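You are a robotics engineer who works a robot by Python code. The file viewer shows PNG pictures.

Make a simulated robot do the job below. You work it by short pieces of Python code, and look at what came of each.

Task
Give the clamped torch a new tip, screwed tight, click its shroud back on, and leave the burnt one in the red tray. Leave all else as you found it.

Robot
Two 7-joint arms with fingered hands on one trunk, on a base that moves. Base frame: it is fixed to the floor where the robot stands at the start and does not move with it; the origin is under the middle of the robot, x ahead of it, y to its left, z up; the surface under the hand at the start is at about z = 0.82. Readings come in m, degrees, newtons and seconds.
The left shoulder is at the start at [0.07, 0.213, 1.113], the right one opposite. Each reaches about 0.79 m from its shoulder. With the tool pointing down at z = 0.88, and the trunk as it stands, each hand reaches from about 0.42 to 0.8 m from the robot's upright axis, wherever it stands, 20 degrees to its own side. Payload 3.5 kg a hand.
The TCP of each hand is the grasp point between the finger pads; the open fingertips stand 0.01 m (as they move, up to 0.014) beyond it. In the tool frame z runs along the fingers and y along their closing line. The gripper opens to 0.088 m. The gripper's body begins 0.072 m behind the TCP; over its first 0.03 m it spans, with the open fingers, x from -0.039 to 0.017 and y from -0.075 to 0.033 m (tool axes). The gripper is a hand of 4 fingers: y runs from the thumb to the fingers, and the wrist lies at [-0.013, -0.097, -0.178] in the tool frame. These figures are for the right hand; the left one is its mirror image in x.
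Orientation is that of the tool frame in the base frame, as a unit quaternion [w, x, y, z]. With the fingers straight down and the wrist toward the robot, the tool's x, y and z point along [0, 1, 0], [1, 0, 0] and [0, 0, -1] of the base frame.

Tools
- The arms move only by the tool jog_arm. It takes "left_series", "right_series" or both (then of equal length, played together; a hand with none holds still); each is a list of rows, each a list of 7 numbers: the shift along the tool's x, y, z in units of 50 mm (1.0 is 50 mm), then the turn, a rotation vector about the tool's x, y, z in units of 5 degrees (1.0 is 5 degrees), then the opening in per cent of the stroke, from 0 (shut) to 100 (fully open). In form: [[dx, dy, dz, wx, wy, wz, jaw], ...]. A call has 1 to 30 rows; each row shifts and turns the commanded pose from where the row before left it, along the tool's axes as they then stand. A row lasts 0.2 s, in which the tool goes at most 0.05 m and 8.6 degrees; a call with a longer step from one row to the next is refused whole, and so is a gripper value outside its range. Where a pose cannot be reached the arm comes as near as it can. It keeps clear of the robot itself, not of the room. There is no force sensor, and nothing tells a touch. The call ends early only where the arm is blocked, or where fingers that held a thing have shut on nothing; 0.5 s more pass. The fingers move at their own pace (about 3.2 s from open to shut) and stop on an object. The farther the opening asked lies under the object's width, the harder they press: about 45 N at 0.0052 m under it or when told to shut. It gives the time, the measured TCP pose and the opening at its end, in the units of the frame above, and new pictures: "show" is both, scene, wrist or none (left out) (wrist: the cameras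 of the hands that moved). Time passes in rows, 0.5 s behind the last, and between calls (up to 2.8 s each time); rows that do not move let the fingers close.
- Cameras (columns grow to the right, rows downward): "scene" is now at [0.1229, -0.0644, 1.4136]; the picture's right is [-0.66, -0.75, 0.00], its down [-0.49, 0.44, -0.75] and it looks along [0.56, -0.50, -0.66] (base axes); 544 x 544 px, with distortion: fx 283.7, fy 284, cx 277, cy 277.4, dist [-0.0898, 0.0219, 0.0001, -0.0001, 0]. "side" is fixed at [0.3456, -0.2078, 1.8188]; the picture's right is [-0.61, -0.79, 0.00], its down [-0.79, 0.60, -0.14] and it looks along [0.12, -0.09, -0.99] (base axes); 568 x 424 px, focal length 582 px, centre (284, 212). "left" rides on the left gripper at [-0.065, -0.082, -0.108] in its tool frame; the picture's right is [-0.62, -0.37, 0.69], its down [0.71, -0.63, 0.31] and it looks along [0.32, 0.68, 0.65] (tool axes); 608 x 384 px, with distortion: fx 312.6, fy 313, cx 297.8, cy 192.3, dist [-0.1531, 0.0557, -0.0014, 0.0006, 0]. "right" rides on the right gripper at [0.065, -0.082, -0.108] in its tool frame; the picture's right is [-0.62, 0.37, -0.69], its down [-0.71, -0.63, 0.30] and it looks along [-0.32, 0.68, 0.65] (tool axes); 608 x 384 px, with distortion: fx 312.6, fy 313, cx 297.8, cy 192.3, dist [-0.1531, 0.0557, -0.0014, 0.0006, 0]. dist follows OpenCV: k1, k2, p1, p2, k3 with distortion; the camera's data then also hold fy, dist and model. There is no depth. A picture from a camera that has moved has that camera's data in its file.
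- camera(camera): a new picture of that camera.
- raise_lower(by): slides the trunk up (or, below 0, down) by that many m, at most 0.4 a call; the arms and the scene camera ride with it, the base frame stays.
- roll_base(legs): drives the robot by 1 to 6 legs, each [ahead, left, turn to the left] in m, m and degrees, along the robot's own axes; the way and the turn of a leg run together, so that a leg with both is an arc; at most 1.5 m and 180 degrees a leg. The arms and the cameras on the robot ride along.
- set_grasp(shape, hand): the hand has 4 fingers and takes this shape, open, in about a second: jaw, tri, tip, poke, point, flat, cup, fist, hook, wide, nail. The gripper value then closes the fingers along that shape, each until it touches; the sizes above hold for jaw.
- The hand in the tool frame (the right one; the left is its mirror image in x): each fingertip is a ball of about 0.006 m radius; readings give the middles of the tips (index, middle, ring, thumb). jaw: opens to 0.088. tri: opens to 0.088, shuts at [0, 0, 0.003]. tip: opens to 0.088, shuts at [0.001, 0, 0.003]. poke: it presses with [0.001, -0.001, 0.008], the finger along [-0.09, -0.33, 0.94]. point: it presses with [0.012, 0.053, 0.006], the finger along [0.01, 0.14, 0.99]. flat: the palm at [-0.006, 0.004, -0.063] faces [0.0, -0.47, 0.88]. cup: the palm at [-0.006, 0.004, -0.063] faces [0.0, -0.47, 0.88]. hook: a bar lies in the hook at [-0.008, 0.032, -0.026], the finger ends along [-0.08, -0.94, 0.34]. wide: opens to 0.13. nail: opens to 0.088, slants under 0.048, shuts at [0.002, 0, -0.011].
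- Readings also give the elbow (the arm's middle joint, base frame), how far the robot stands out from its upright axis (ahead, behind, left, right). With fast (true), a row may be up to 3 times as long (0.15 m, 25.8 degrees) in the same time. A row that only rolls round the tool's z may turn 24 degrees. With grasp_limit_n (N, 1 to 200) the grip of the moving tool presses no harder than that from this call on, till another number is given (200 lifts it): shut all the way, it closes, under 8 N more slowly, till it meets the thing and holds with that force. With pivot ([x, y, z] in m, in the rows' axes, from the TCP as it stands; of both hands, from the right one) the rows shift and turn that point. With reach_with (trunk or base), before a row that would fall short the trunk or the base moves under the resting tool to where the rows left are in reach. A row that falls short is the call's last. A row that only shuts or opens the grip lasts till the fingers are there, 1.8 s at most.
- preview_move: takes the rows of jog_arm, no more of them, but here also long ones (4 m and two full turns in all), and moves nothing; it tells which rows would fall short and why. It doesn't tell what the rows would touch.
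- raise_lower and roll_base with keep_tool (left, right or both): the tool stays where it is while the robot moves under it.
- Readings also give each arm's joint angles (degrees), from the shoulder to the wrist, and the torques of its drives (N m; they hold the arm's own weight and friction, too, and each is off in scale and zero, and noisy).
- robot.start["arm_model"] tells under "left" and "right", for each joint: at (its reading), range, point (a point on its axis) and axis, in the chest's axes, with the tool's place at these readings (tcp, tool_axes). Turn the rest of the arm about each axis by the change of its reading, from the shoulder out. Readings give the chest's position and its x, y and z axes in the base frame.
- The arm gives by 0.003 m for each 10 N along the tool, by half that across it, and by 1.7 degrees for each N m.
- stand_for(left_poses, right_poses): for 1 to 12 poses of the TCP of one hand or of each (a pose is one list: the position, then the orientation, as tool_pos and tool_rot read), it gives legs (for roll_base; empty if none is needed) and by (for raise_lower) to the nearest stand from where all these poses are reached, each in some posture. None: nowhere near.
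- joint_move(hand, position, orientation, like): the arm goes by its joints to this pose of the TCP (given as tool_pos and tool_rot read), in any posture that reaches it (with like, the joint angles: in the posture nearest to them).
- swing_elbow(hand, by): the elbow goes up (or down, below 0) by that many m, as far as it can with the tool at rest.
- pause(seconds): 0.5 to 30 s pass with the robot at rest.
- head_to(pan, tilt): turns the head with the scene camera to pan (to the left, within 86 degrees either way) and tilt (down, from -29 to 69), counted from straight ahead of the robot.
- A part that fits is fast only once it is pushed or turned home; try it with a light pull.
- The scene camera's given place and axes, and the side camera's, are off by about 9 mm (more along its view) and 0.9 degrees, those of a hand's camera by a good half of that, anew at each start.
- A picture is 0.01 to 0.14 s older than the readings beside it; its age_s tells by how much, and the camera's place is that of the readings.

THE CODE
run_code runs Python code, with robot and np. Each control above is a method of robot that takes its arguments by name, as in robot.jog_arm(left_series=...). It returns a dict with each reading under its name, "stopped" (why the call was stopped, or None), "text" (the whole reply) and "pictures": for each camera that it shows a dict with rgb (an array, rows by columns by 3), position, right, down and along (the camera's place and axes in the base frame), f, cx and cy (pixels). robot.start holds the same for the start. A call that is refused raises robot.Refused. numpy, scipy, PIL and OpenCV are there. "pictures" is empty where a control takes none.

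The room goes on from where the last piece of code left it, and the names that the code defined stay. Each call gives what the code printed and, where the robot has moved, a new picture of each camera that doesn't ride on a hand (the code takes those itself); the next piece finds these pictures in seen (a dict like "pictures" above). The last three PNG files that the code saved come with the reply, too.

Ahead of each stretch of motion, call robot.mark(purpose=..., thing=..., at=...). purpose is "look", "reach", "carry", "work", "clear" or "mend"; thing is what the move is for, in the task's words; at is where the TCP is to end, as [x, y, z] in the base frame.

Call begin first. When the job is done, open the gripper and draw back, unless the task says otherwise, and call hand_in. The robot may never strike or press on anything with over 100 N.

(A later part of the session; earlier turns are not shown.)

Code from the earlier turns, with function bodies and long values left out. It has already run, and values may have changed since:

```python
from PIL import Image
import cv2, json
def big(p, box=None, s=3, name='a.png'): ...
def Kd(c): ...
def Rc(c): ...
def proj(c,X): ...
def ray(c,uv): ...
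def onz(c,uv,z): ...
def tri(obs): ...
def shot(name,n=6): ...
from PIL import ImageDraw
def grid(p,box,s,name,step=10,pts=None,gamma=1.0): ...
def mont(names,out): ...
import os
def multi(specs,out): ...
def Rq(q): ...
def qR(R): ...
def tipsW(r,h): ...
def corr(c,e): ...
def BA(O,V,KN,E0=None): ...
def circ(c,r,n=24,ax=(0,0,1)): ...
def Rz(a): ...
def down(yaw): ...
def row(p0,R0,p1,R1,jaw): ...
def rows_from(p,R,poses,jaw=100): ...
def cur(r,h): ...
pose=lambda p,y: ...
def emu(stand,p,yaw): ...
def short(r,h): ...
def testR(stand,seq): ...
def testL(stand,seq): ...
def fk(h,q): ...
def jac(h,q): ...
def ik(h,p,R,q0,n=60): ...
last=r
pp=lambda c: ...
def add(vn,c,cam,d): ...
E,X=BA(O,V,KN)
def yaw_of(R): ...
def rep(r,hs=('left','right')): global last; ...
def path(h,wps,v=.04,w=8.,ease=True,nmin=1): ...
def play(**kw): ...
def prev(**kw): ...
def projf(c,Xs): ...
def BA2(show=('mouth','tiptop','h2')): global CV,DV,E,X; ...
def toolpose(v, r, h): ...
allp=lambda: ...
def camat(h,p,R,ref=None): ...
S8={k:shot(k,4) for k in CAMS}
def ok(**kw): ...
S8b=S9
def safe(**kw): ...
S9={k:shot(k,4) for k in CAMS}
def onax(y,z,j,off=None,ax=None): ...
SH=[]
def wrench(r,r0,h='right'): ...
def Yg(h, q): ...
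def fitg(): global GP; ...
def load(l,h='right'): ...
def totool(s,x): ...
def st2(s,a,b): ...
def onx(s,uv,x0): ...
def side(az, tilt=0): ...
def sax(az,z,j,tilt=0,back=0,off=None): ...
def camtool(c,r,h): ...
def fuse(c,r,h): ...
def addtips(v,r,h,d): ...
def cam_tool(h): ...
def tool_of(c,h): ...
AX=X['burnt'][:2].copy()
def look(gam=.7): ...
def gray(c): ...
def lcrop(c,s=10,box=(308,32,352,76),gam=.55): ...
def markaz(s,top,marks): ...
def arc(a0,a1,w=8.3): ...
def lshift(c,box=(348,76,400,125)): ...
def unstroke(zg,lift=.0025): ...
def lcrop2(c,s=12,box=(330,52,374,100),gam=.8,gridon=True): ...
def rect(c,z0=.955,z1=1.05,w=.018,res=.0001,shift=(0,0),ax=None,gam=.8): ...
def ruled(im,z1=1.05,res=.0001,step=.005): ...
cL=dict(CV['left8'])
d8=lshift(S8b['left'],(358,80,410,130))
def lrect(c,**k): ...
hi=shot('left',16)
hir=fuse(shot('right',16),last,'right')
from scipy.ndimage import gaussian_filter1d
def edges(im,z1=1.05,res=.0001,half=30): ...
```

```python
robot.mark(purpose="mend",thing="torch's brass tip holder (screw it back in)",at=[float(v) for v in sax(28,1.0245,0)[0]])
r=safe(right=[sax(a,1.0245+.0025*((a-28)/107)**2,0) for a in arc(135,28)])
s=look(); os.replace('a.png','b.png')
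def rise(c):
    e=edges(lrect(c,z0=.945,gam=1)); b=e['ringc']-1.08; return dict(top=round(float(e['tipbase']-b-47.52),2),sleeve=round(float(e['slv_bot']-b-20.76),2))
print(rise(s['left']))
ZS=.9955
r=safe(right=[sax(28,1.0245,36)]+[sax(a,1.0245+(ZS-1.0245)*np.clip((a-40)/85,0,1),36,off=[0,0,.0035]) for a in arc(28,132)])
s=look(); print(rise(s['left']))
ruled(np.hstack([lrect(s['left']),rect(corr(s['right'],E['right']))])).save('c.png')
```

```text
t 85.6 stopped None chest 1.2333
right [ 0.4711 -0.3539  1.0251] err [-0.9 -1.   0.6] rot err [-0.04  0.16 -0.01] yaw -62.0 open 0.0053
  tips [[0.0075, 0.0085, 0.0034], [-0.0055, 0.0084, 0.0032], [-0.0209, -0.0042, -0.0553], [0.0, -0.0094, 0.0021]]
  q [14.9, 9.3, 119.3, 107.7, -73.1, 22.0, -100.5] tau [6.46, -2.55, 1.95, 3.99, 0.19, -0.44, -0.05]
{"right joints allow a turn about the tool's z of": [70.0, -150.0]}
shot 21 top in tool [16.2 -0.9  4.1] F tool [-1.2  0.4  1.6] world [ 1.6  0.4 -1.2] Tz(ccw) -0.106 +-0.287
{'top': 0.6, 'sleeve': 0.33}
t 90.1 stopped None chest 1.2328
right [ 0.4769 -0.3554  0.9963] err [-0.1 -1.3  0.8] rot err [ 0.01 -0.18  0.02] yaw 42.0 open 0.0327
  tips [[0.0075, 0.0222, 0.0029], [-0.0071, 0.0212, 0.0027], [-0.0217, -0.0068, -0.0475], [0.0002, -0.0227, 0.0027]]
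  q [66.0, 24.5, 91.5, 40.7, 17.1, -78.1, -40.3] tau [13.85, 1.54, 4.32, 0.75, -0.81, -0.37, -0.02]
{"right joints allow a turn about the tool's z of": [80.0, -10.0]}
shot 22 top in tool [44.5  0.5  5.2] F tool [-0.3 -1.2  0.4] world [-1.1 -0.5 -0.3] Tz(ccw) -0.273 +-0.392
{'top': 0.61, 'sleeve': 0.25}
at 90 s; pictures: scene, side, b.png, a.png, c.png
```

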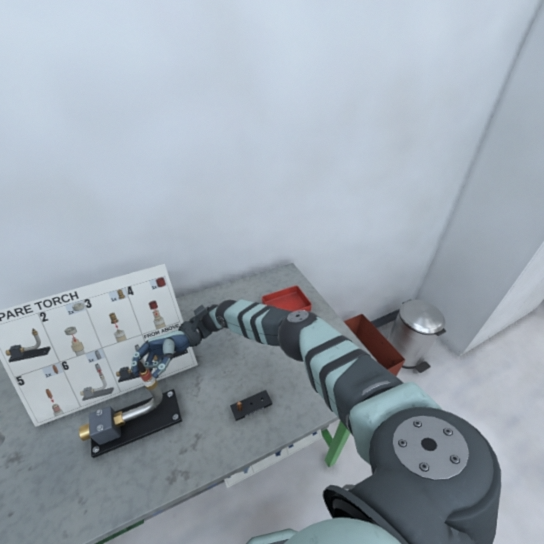

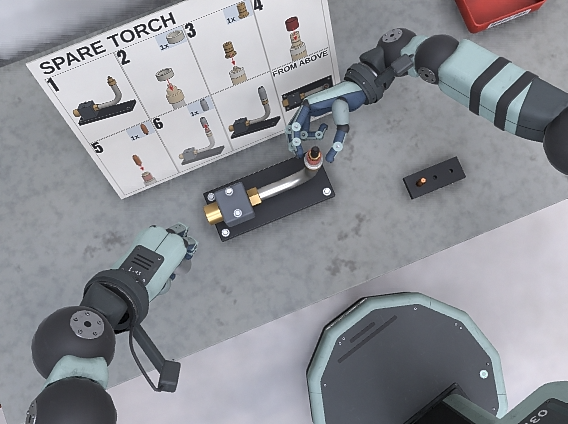

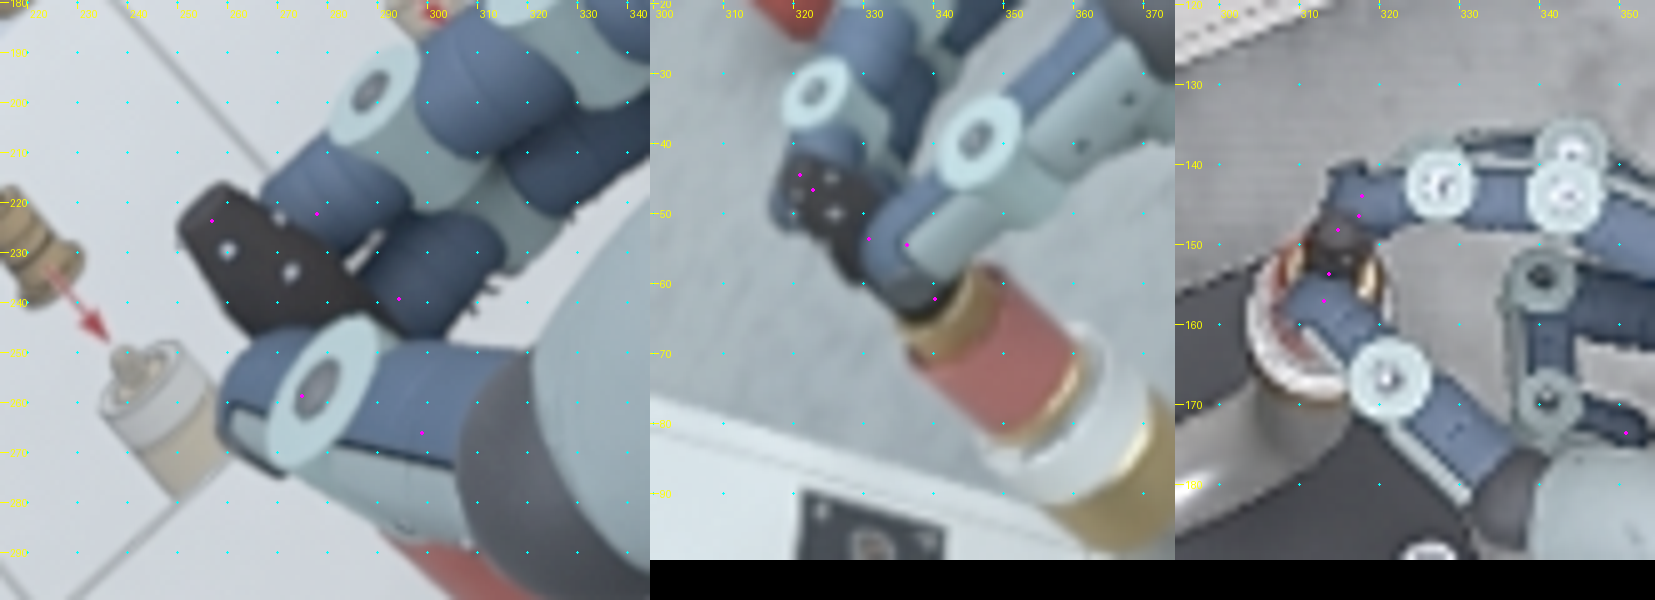

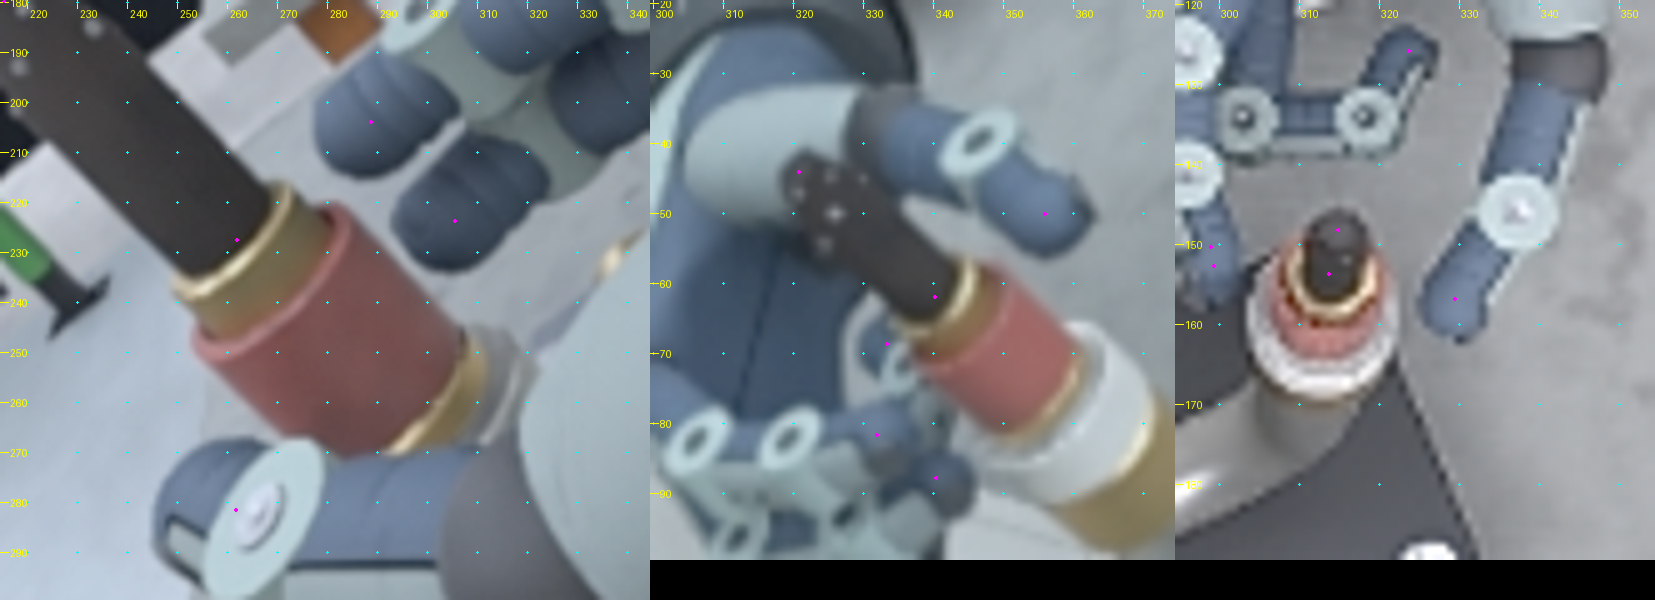

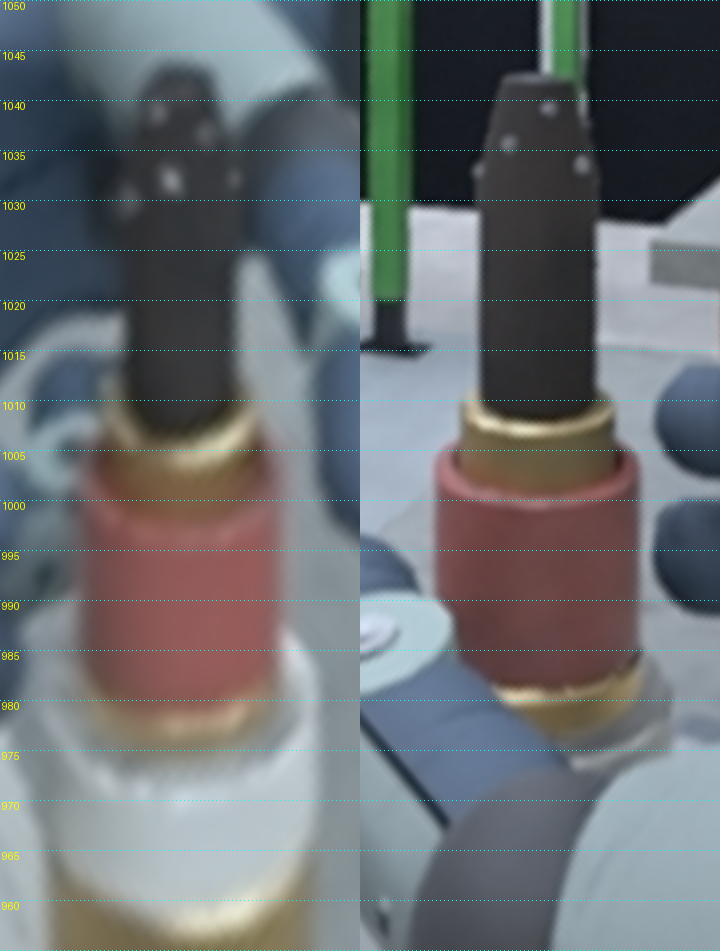

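```python
ZS=.9935
def bias(a): return np.interp(a,[28,75,135],[.0005,0,.0012])
def sx(a,z,j,zo=.003,yo=0): return sax(a,z,j,off=[0,yo,zo-bias(a)])
r=safe(right=[sx(132,ZS,30),sx(132,ZS,28),sx(132,ZS,0)]+[sx(a,ZS,0) for a in arc(132,28)],grasp_limit_n=20)
s=look(); print(rise(s['left']))
ruled(np.hstack([lrect(SH[22]['left']),lrect(s['left']),lrect(SH[16]['left']),rect(corr(SH[22]['right'],E['right'])),rect(corr(s['right'],E['right']))])).save('c.png')
```

```text
t 94.4 stopped None chest 1.233
right [ 0.4695 -0.3539  0.9941] err [-2.9 -1.3  0.6] rot err [ 0.06  0.43 -0.18] yaw -62.2 open 0.0169
  tips [[0.0066, 0.0139, 0.0027], [-0.0069, 0.013, 0.002], [-0.0213, -0.0039, -0.0547], [0.0002, -0.0122, 0.0012]]
  q [12.2, 9.3, 120.4, 103.2, -70.1, 18.5, -95.2] tau [6.48, -2.44, 2.6, 3.37, -0.43, -0.35, -0.12]
{"right joints allow a turn about the tool's z of": [60.0, -150.0]}
shot 23 top in tool [46.9 -0.1  5.8] F tool [-1.8  1.3  3.6] world [ 3.8  0.5 -1.9] Tz(ccw) -0.730 +-0.280
{'top': 0.97, 'sleeve': 0.45}
at 94 s; pictures: scene, side, a.png, c.png
```

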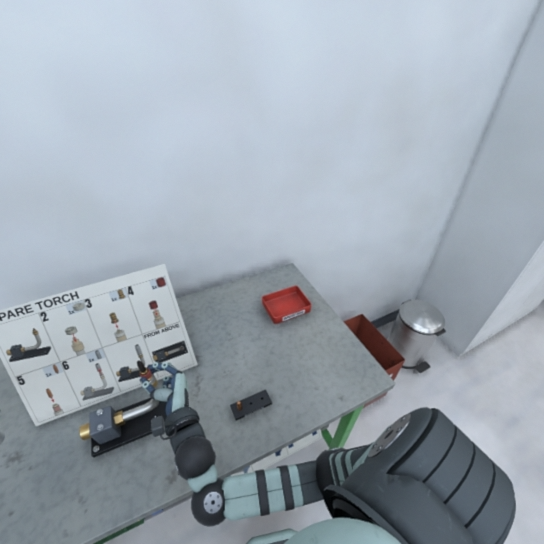

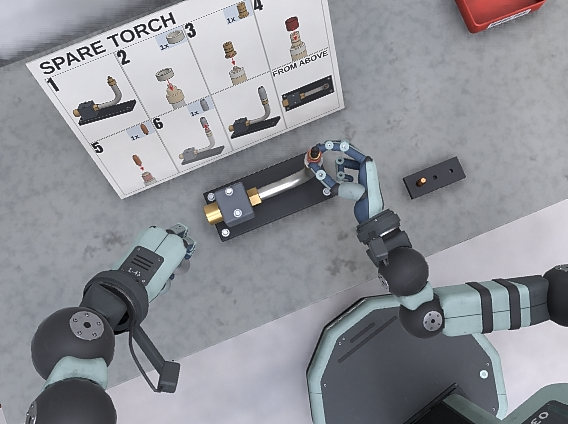

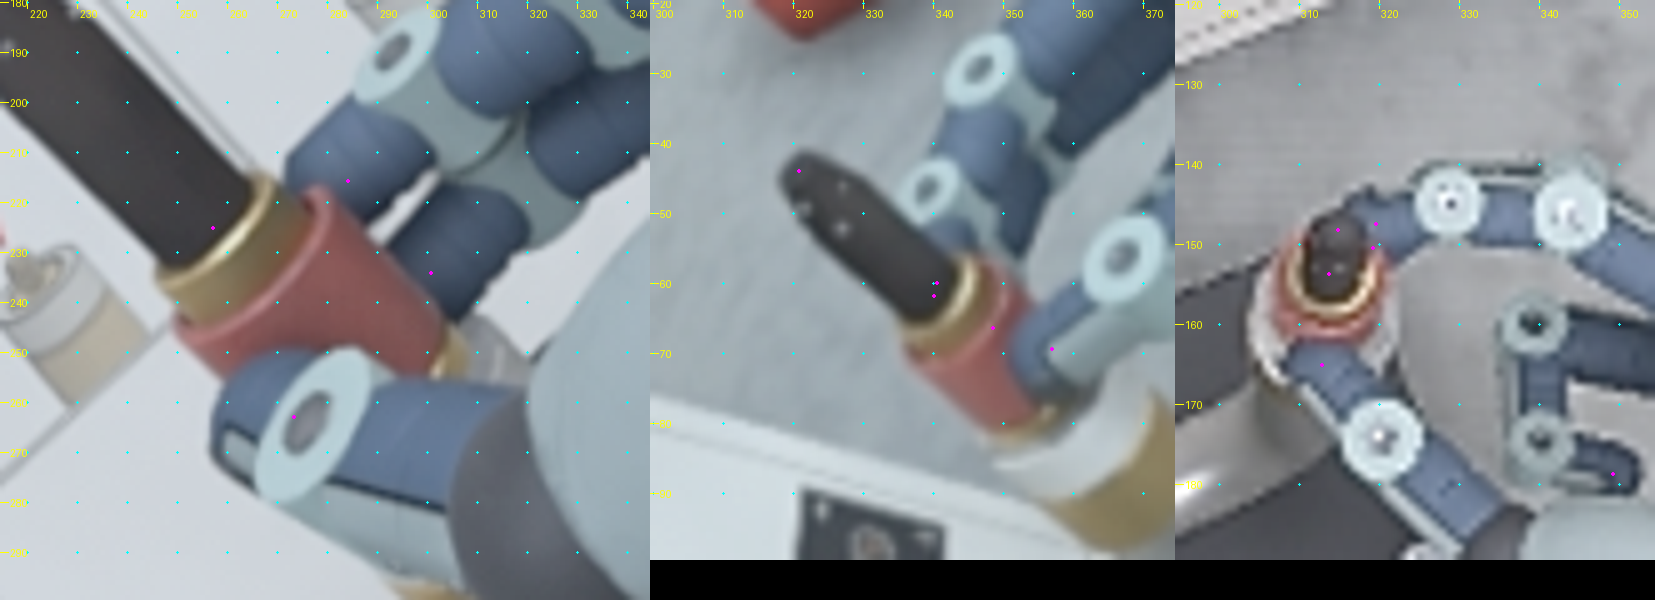

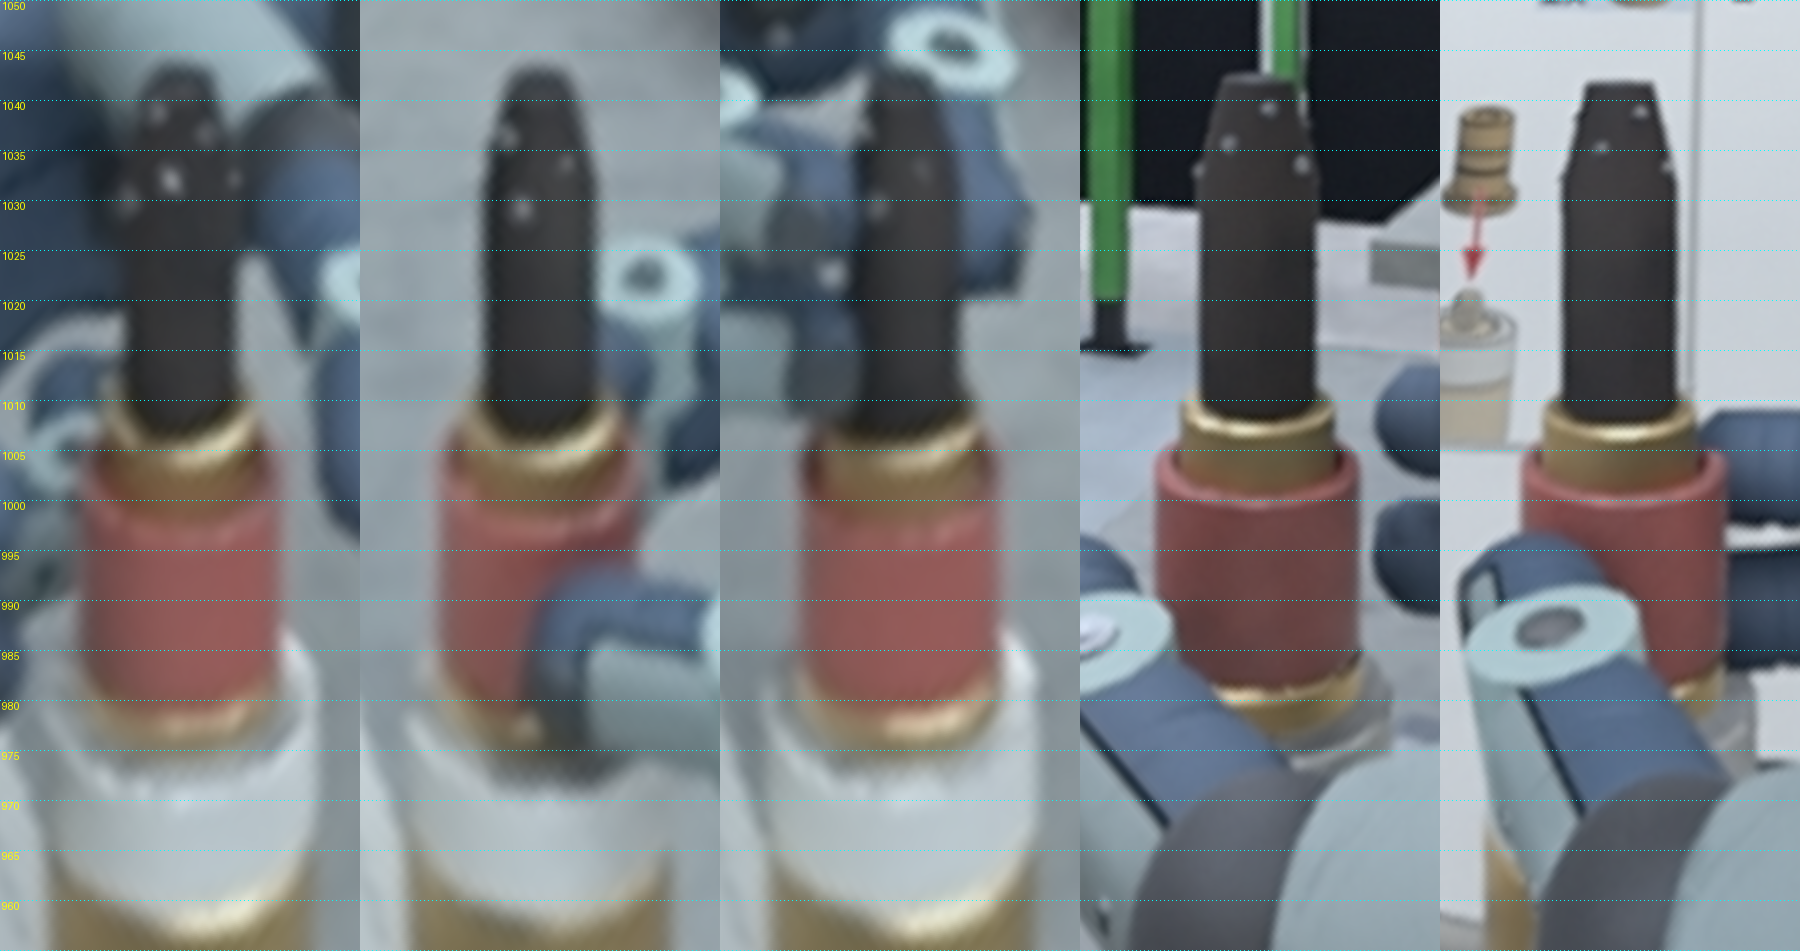

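```python
ZS=.9942
r=safe(right=[sx(28,.9935,31)]+[sx(a,ZS,31,zo=.002) for a in arc(28,130)])
s=look(); print(rise(s['left']))
def sil(c,zs,rad,w=.018,ax=None):
    # lateral offset (mm, to the picture's right) of a round part's outline from the axis
    im=rect(c,z0=zs[0],z1=zs[1],w=w,ax=ax,gam=1).astype(float).mean(0); g=np.linalg.norm(gaussian_filter1d(im,2,axis=0,order=1),axis=1); u=(np.arange(len(g))*.0001-w)*1000; e=[]
    for sg in(-1,1):
        k=abs(u-sg*rad)<2.5; ww=np.clip(g[k]-.5*g[k].max(),0,None); e.append((ww*u[k]).sum()/ww.sum())
    return round(float(np.mean(e)),2),round(float(e[1]-e[0]),2)
for i in (22,23,24): print(sil(corr(SH[i]['right'],E['right']),(1.015,1.028),5.8))
ruled(np.hstack([lrect(s['left']),rect(corr(s['right'],E['right']))])).save('c.png')
```

```text
t 98.7 stopped None chest 1.2321
right [ 0.4748 -0.3544  0.9945] err [-0.4 -2.2  0.3] rot err [-0.03 -0.07  0.17] yaw 40.2 open 0.0286
  tips [[0.0063, 0.0194, 0.0033], [-0.0071, 0.0192, 0.0026], [-0.0212, -0.0048, -0.0468], [-0.0001, -0.0199, 0.0015]]
  q [64.3, 26.9, 93.9, 45.6, 17.2, -73.7, -40.4] tau [14.32, 2.02, 4.44, 0.92, -0.75, -0.53, 0.0]
{"right joints allow a turn about the tool's z of": [90.0, -20.0]}
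shot 24 top in tool [46.2  1.1  2.7] F tool [-0.4 -1.  -1.1] world [-0.1 -1.5 -0.4] Tz(ccw) 0.123 +-0.397
{'top': 0.26, 'sleeve': 0.14}
(-0.26, 11.78)
(-0.1, 11.59)
(-0.02, 11.8)
at 99 s; pictures: scene, side, a.png, c.png
```

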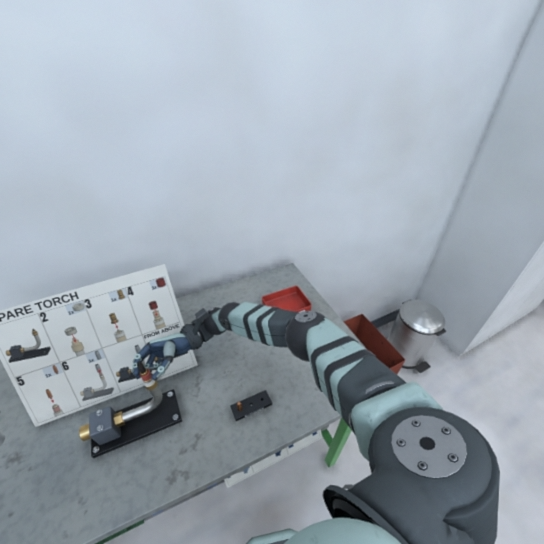

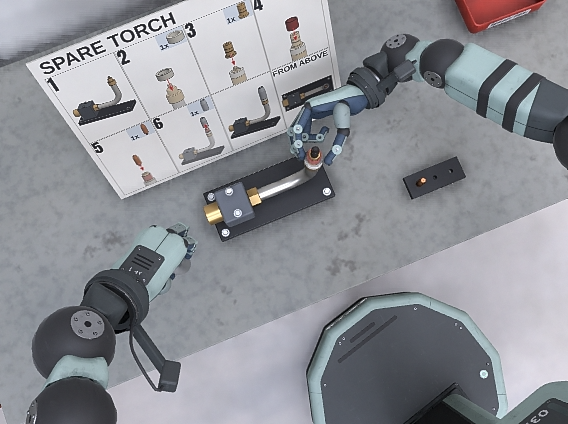

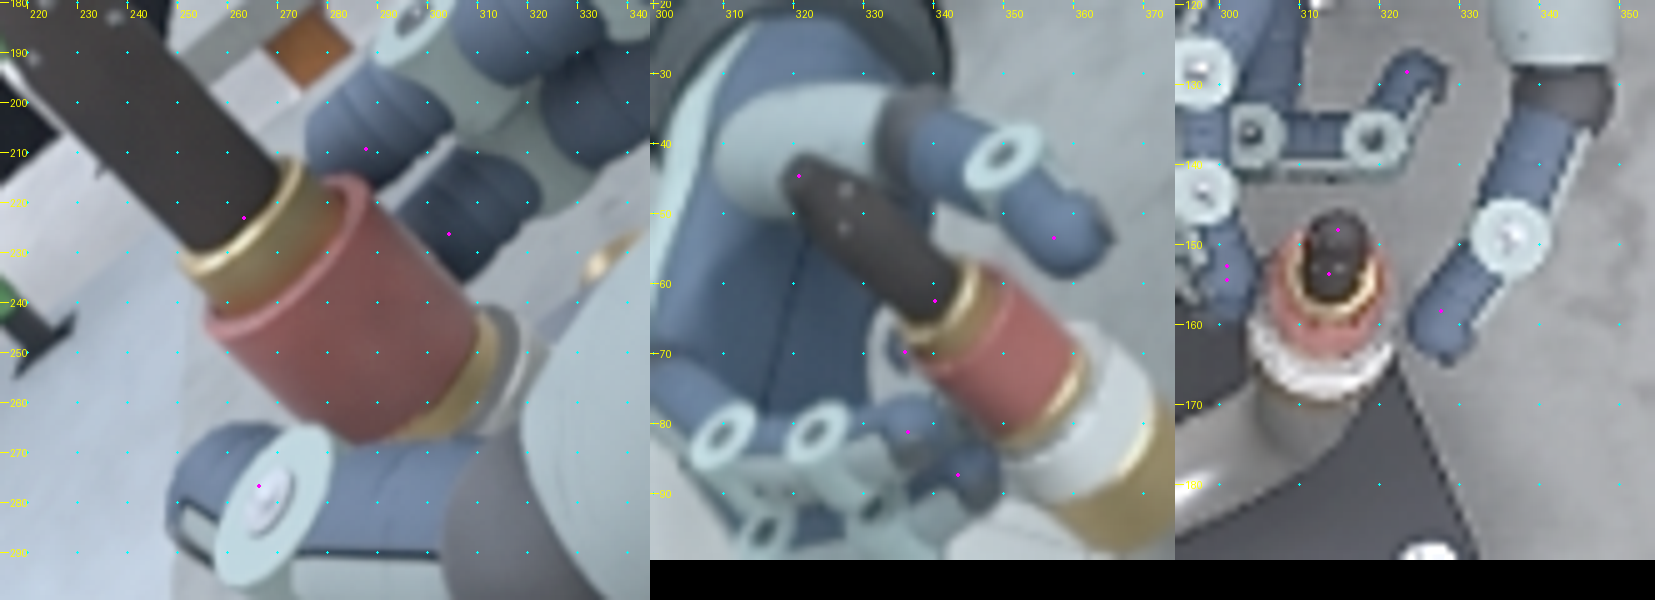

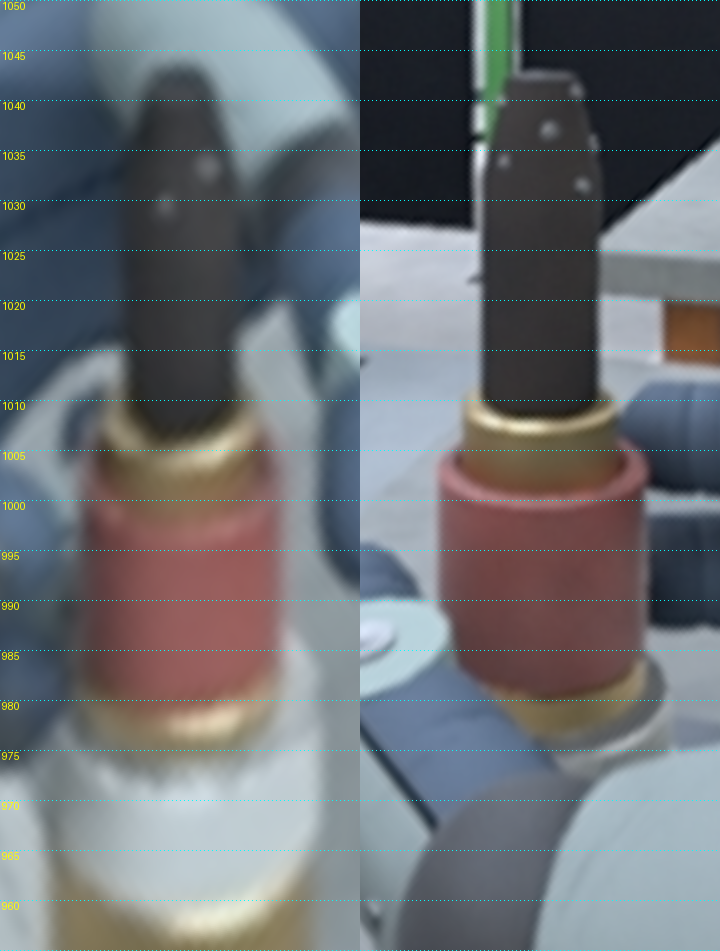

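```python
from scipy import ndimage as ndi
def marks(s,zs=(1.026,1.031),ztop=None):
    c=corr(s['right'] if 'tool' in s['right'] else fuse(s['right'],s['r'],'right'),E['right']); u0,wd=sil(c,zs,5.8)
    im=rect(c,z0=1.026,z1=1.044,w=.01,gam=1).astype(float).mean(2); d=ndi.gaussian_filter(im,4)-ndi.gaussian_filter(im,12)
    pk=(d==ndi.maximum_filter(d,15))&(d>6); out=[]; v=c['position'][:2]-AX; a0=np.degrees(np.arctan2(v[1],v[0]))
    for i,j in zip(*np.nonzero(pk)):
        z=1044-i*.1; u=j*.1-10-u0; rad=np.interp(z,[1030.5,1040.5],[6.1,3.8])
        if abs(u)<rad-1.2 and z<1040.5: out.append((round(float((a0+np.degrees(np.arcsin(u/rad)))%360)),round(float(z),1)))
    return out,u0,wd
print(marks(SH[9],(1.02,1.028)),marks(SH[12]),marks(SH[22],(1.015,1.028)),marks(SH[23],(1.015,1.028)),marks(SH[24],(1.015,1.028)),sep='\n')
r=safe(right=[sx(130,ZS,0,zo=.002)]+[sx(a,ZS,0,zo=.002) for a in arc(130,58,7)],grasp_limit_n=45)
s=look(); print(rise(s['left']),marks(s,(1.015,1.028)))
ruled(np.hstack([lrect(S8['left']),lrect(s['left']),rect(corr(SH[24]['right'],E['right'])),rect(corr(s['right'],E['right']))])).save('c.png')
```

```text
([(221, 1036.0), (172, 1032.3)], 0.13, 11.61)
([(221, 1036.2), (172, 1033.1), (254, 1030.4)], 0.07, 11.5)
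([(290, 1039.2), (238, 1035.7)], -0.26, 11.78)
([(200, 1038.8), (150, 1035.3)], -0.1, 11.59)
([(283, 1037.1), (231, 1033.9), (319, 1031.6)], -0.02, 11.8)
t 102.4 stopped None chest 1.2327
right [ 0.4744 -0.3498  0.9961] err [0.8 3.2 1.9] rot err [-0.25 -0.05  0.53] yaw -31.5 open 0.0097
  tips [[0.0075, 0.0128, 0.004], [-0.0063, 0.0129, 0.003], [-0.0217, -0.0044, -0.0551], [0.0012, -0.0101, 0.0013]]
  q [19.4, 36.8, 120.1, 109.5, -33.1, 17.8, -59.8] tau [5.42, 4.94, 4.5, 3.94, -1.75, -0.14, -0.01]
{"right joints allow a turn about the tool's z of": [240.0, -200.0]}
shot 25 top in tool [45.1  1.1 -2. ] F tool [ -0.6  -2.5 -10.1] world [-7.4 -7.4 -0.6] Tz(ccw) -0.352 +-0.206
{'top': 0.12, 'sleeve': -0.5} ([(159, 1039.0), (241, 1036.6), (190, 1033.0)], 0.37, 11.58)
at 102 s; pictures: scene, side, a.png, c.png
```

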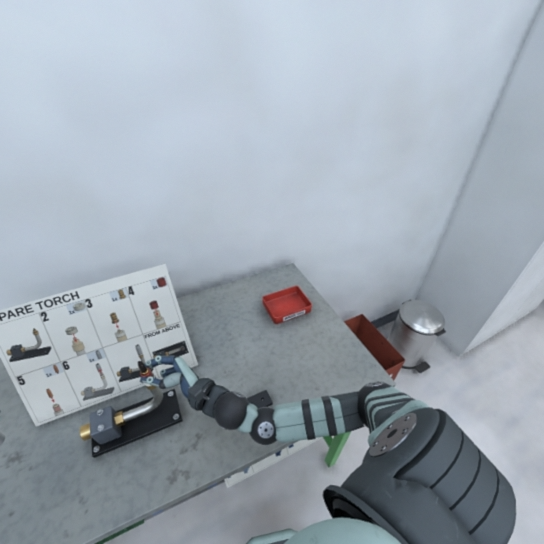

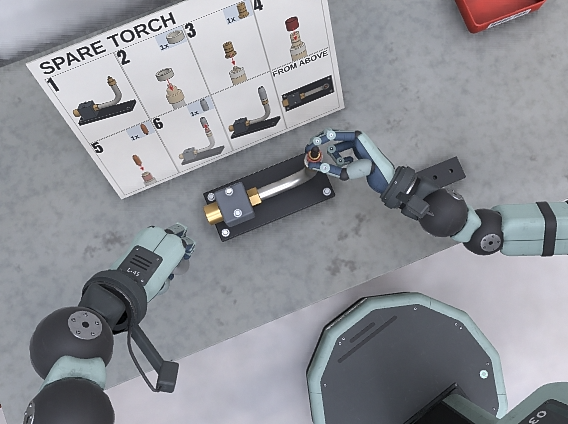

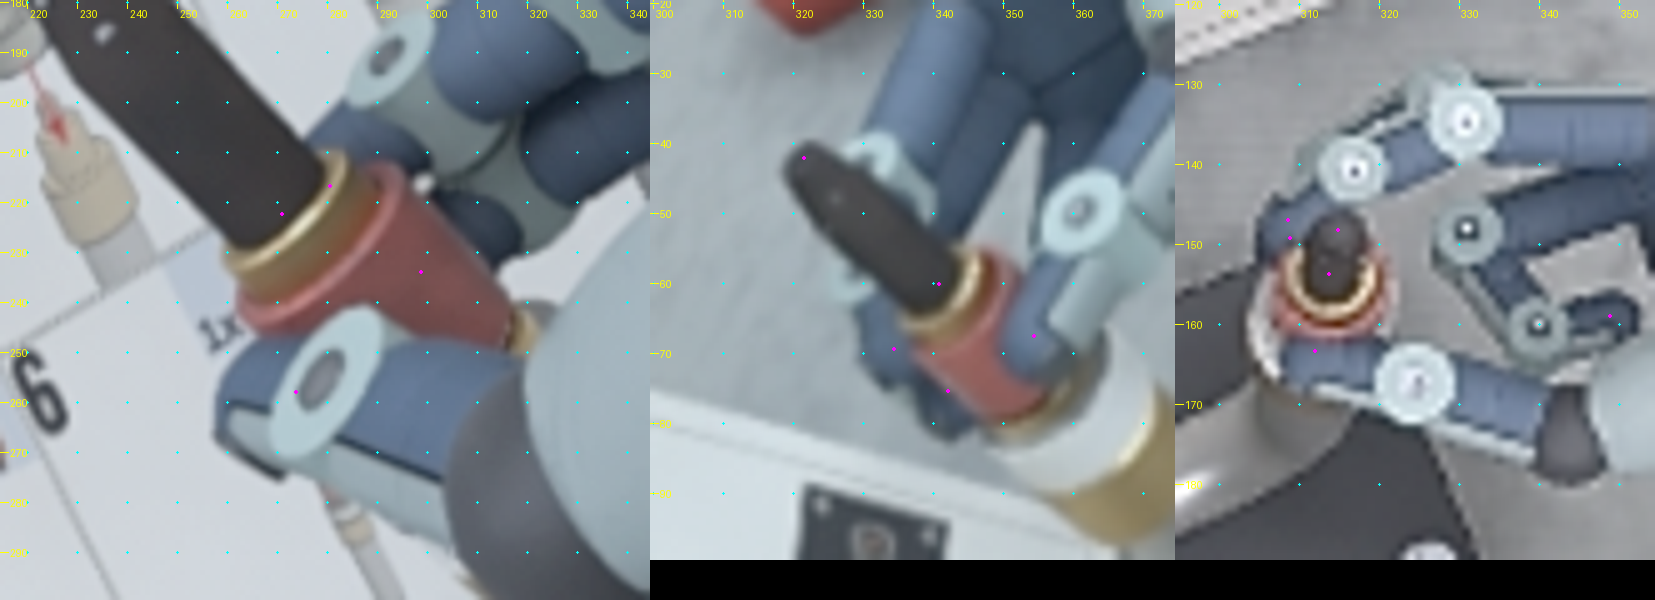

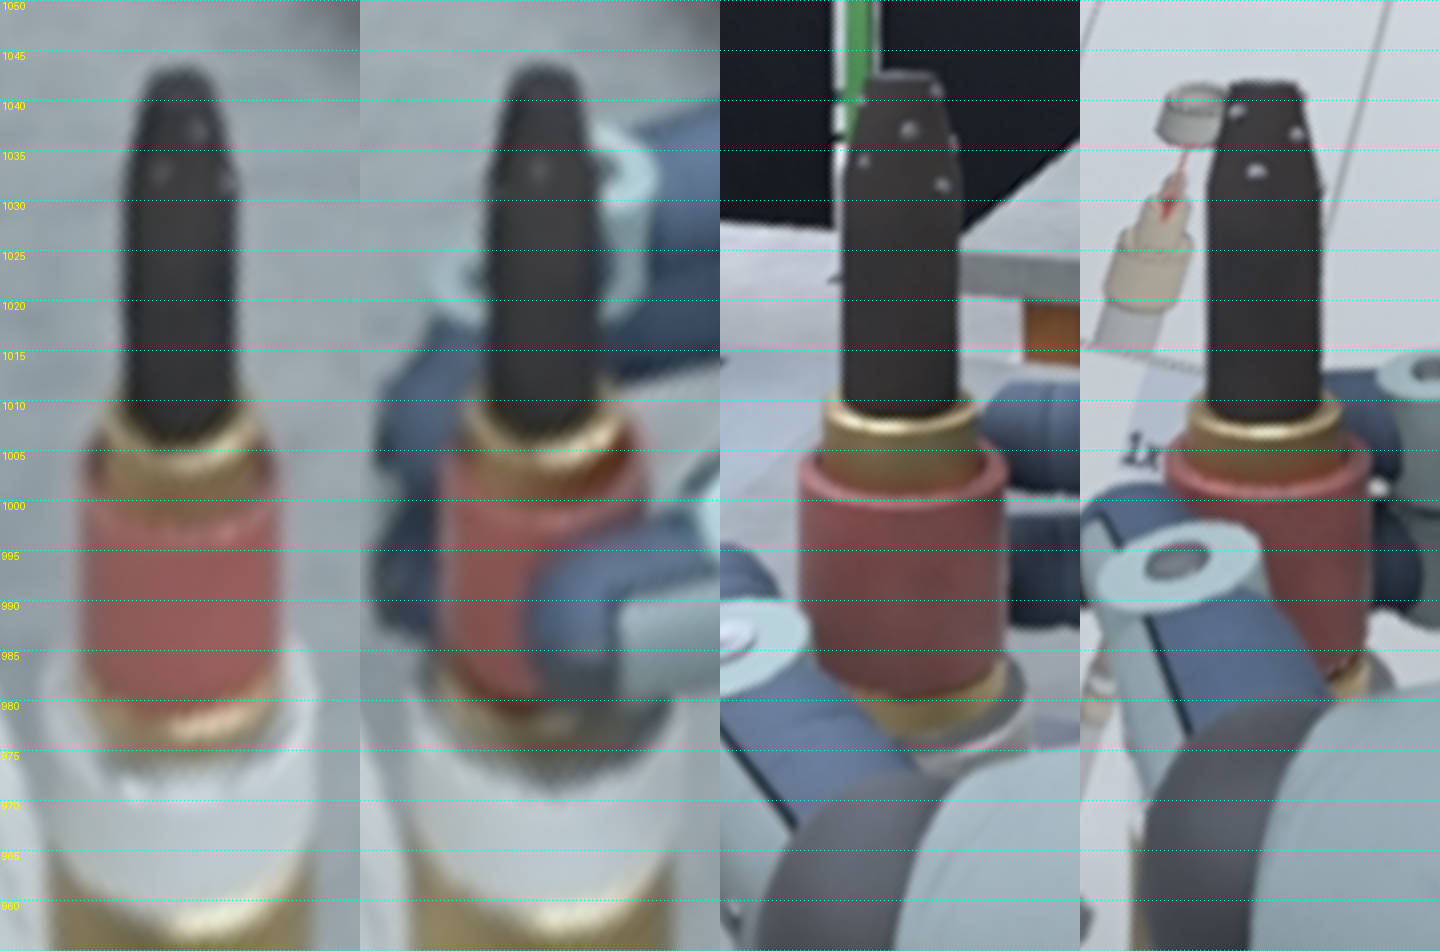

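```python
r=safe(right=[sx(58,.9935,0,zo=-.001),sx(58,.9915,0,zo=-.002),sx(58,.9905,0,zo=-.002)],grasp_limit_n=25)
s=look(); print(rise(s['left']),marks(s,(1.015,1.028))); s1=s
r=safe(right=[sx(58,.993,34,zo=-.002)]+[sx(a,z,j,zo=zo) for a,z,j,zo in [(55,.998,34,.001),(48,1.006,34,.003),(41,1.015,34,.003),(34,1.022,30,.003),(30,1.024,24,.003),(30,1.024,21,.003)]])
s=look(); print(rise(s['left']),marks(s,(1.024,1.03)))
ruled(np.hstack([lrect(S8['left']),lrect(s['left']),rect(corr(SH[24]['right'],E['right'])),rect(corr(s1['right'],E['right'])),rect(corr(s['right'],E['right']))])).save('c.png')
```

```text
t 103.5 stopped None chest 1.2323
right [ 0.475  -0.3478  0.995 ] err [-0.8  1.8  4.5] rot err [-0.02 -0.47 -0.05] yaw -32.0 open 0.0112
  tips [[0.0078, 0.0116, 0.0033], [-0.0086, 0.0118, 0.0027], [-0.0214, -0.0031, -0.0554], [0.0005, -0.0111, 0.0021]]
  q [19.6, 35.9, 119.8, 108.3, -33.8, 17.4, -60.1] tau [4.76, 4.27, 3.22, 2.17, -0.77, 0.39, -0.18]
{"right joints allow a turn about the tool's z of": [240.0, -200.0]}
shot 26 top in tool [46.4  1.3 -3. ] F tool [-4.6 -0.4 -4.9] world [-2.9 -3.9 -4.6] Tz(ccw) -0.096 +-0.204
{'top': 0.32, 'sleeve': -0.63} ([(160, 1039.3), (244, 1037.0), (188, 1033.3)], -0.35, 11.67)
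t 105.8 stopped None chest 1.2334
right [ 0.4726 -0.3545  1.0252] err [ 0.2 -1.8  1.2] rot err [-0.08 -0.02  0.08] yaw -59.9 open 0.017
  tips [[0.007, 0.0158, 0.0041], [-0.0062, 0.0176, 0.0035], [-0.0214, -0.0054, -0.0472], [-0.0004, -0.0184, 0.0027]]
  q [14.5, 11.2, 120.0, 109.0, -70.1, 22.8, -98.7] tau [6.89, -3.12, 1.92, 4.32, 0.28, -0.71, -0.02]
{"right joints allow a turn about the tool's z of": [60.0, -150.0]}
shot 27 top in tool [15.9 -1.5  3.2] F tool [ 0.1 -1.1  2.4] world [1.5 2.1 0.1] Tz(ccw) -0.482 +-0.284
{'top': -0.29, 'sleeve': 0.08} ([(158, 1038.4), (189, 1032.3)], -0.54, 11.5)
at 106 s; pictures: scene, side, a.png, c.png
```

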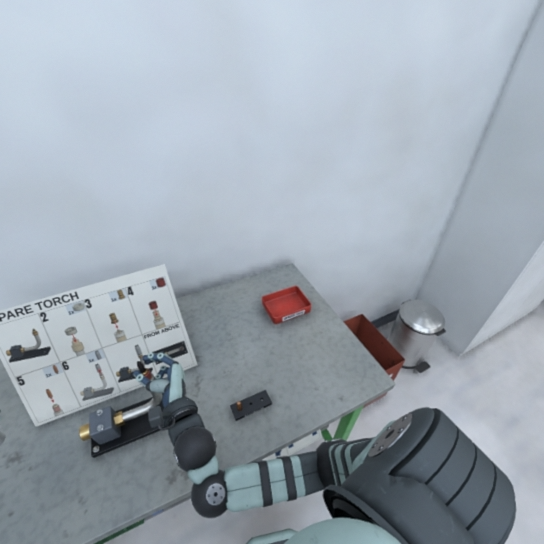

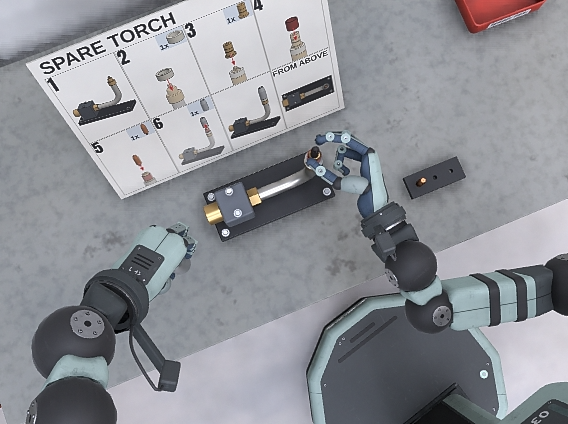

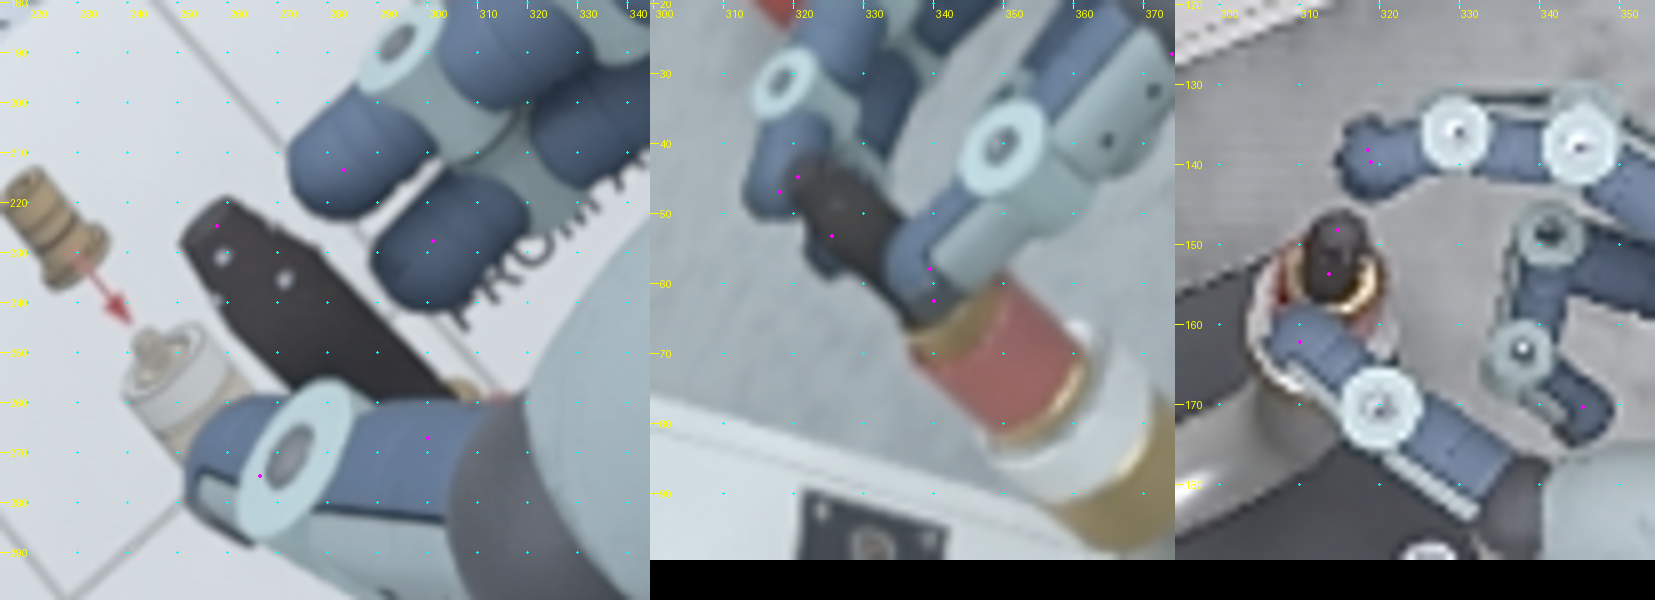

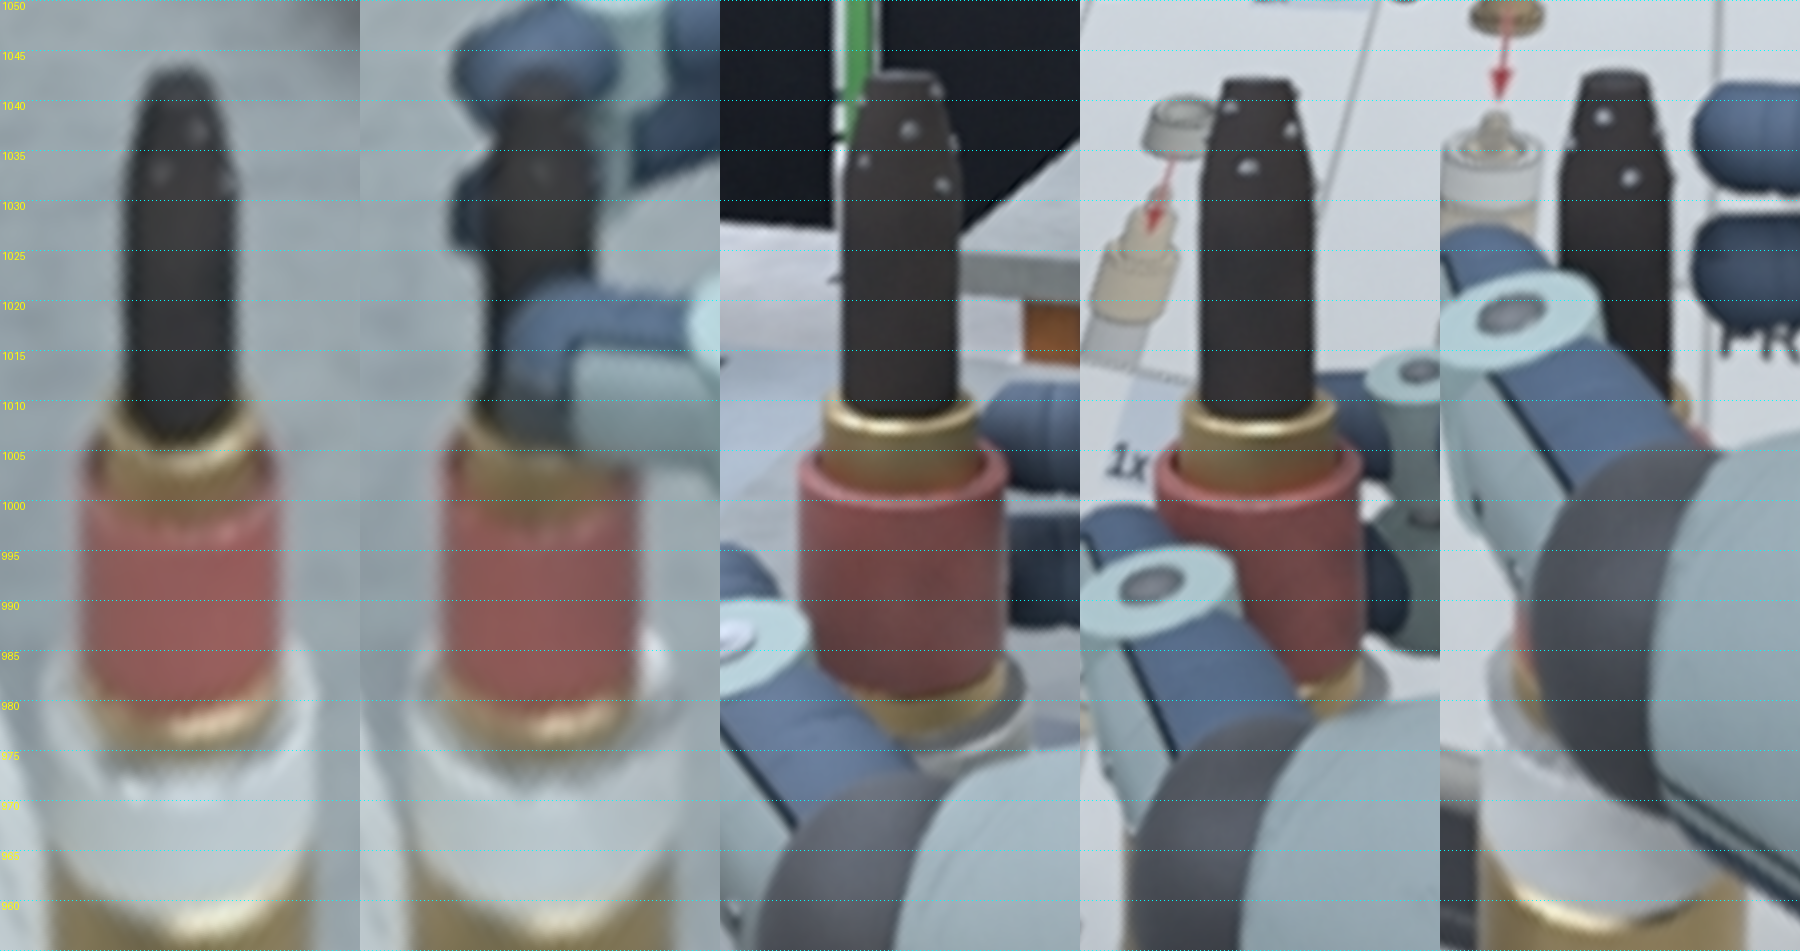

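```python
robot.mark(purpose="work",thing="burnt tip (unscrew it)",at=[float(v) for v in sax(135,1.024,0)[0]])
yo=lambda a:np.interp(a,[30,80,130],[.001,0,-.0005])
zg=1.0235
r=safe(right=[sx(30,zg,19,.0033,yo(30)),sx(30,zg,0,.0033,yo(30))]+[sx(a,zg+.0004*(a-30)/105,0,.0033,yo(a)) for a in arc(30,65)],grasp_limit_n=12)
s=look(); print(rise(s['left']),marks(s,(1.027,1.031)))
ruled(np.hstack([lrect(S8['left']),lrect(s['left']),rect(corr(SH[27]['right'],E['right'])),rect(corr(s['right'],E['right']))])).save('c.png')
```

```text
t 109.0 stopped None chest 1.2321
right [ 0.4735 -0.3558  1.0238] err [ 0.5 -1.6  0.2] rot err [ 0.05  0.22 -0.18] yaw -25.2 open 0.007
  tips [[0.0071, 0.0091, 0.0033], [-0.0071, 0.0087, 0.0032], [-0.0215, -0.0034, -0.0549], [0.0, -0.0104, 0.0028]]
  q [23.4, 43.1, 122.0, 113.0, -23.3, 17.4, -51.0] tau [7.59, 2.52, 4.54, 4.73, -0.91, -0.84, -0.05]
{"right joints allow a turn about the tool's z of": [240.0, -200.0]}
shot 28 top in tool [16.9 -1.3  4.6] F tool [ 0.9 -2.1  0.2] world [-1.9  1.   0.8] Tz(ccw) -0.180 +-0.200
{'top': 0.27, 'sleeve': 0.14} ([(185, 1038.0), (216, 1031.8), (169, 1026.0)], 0.54, 11.72)
at 109 s; pictures: scene, side, a.png, c.png
```

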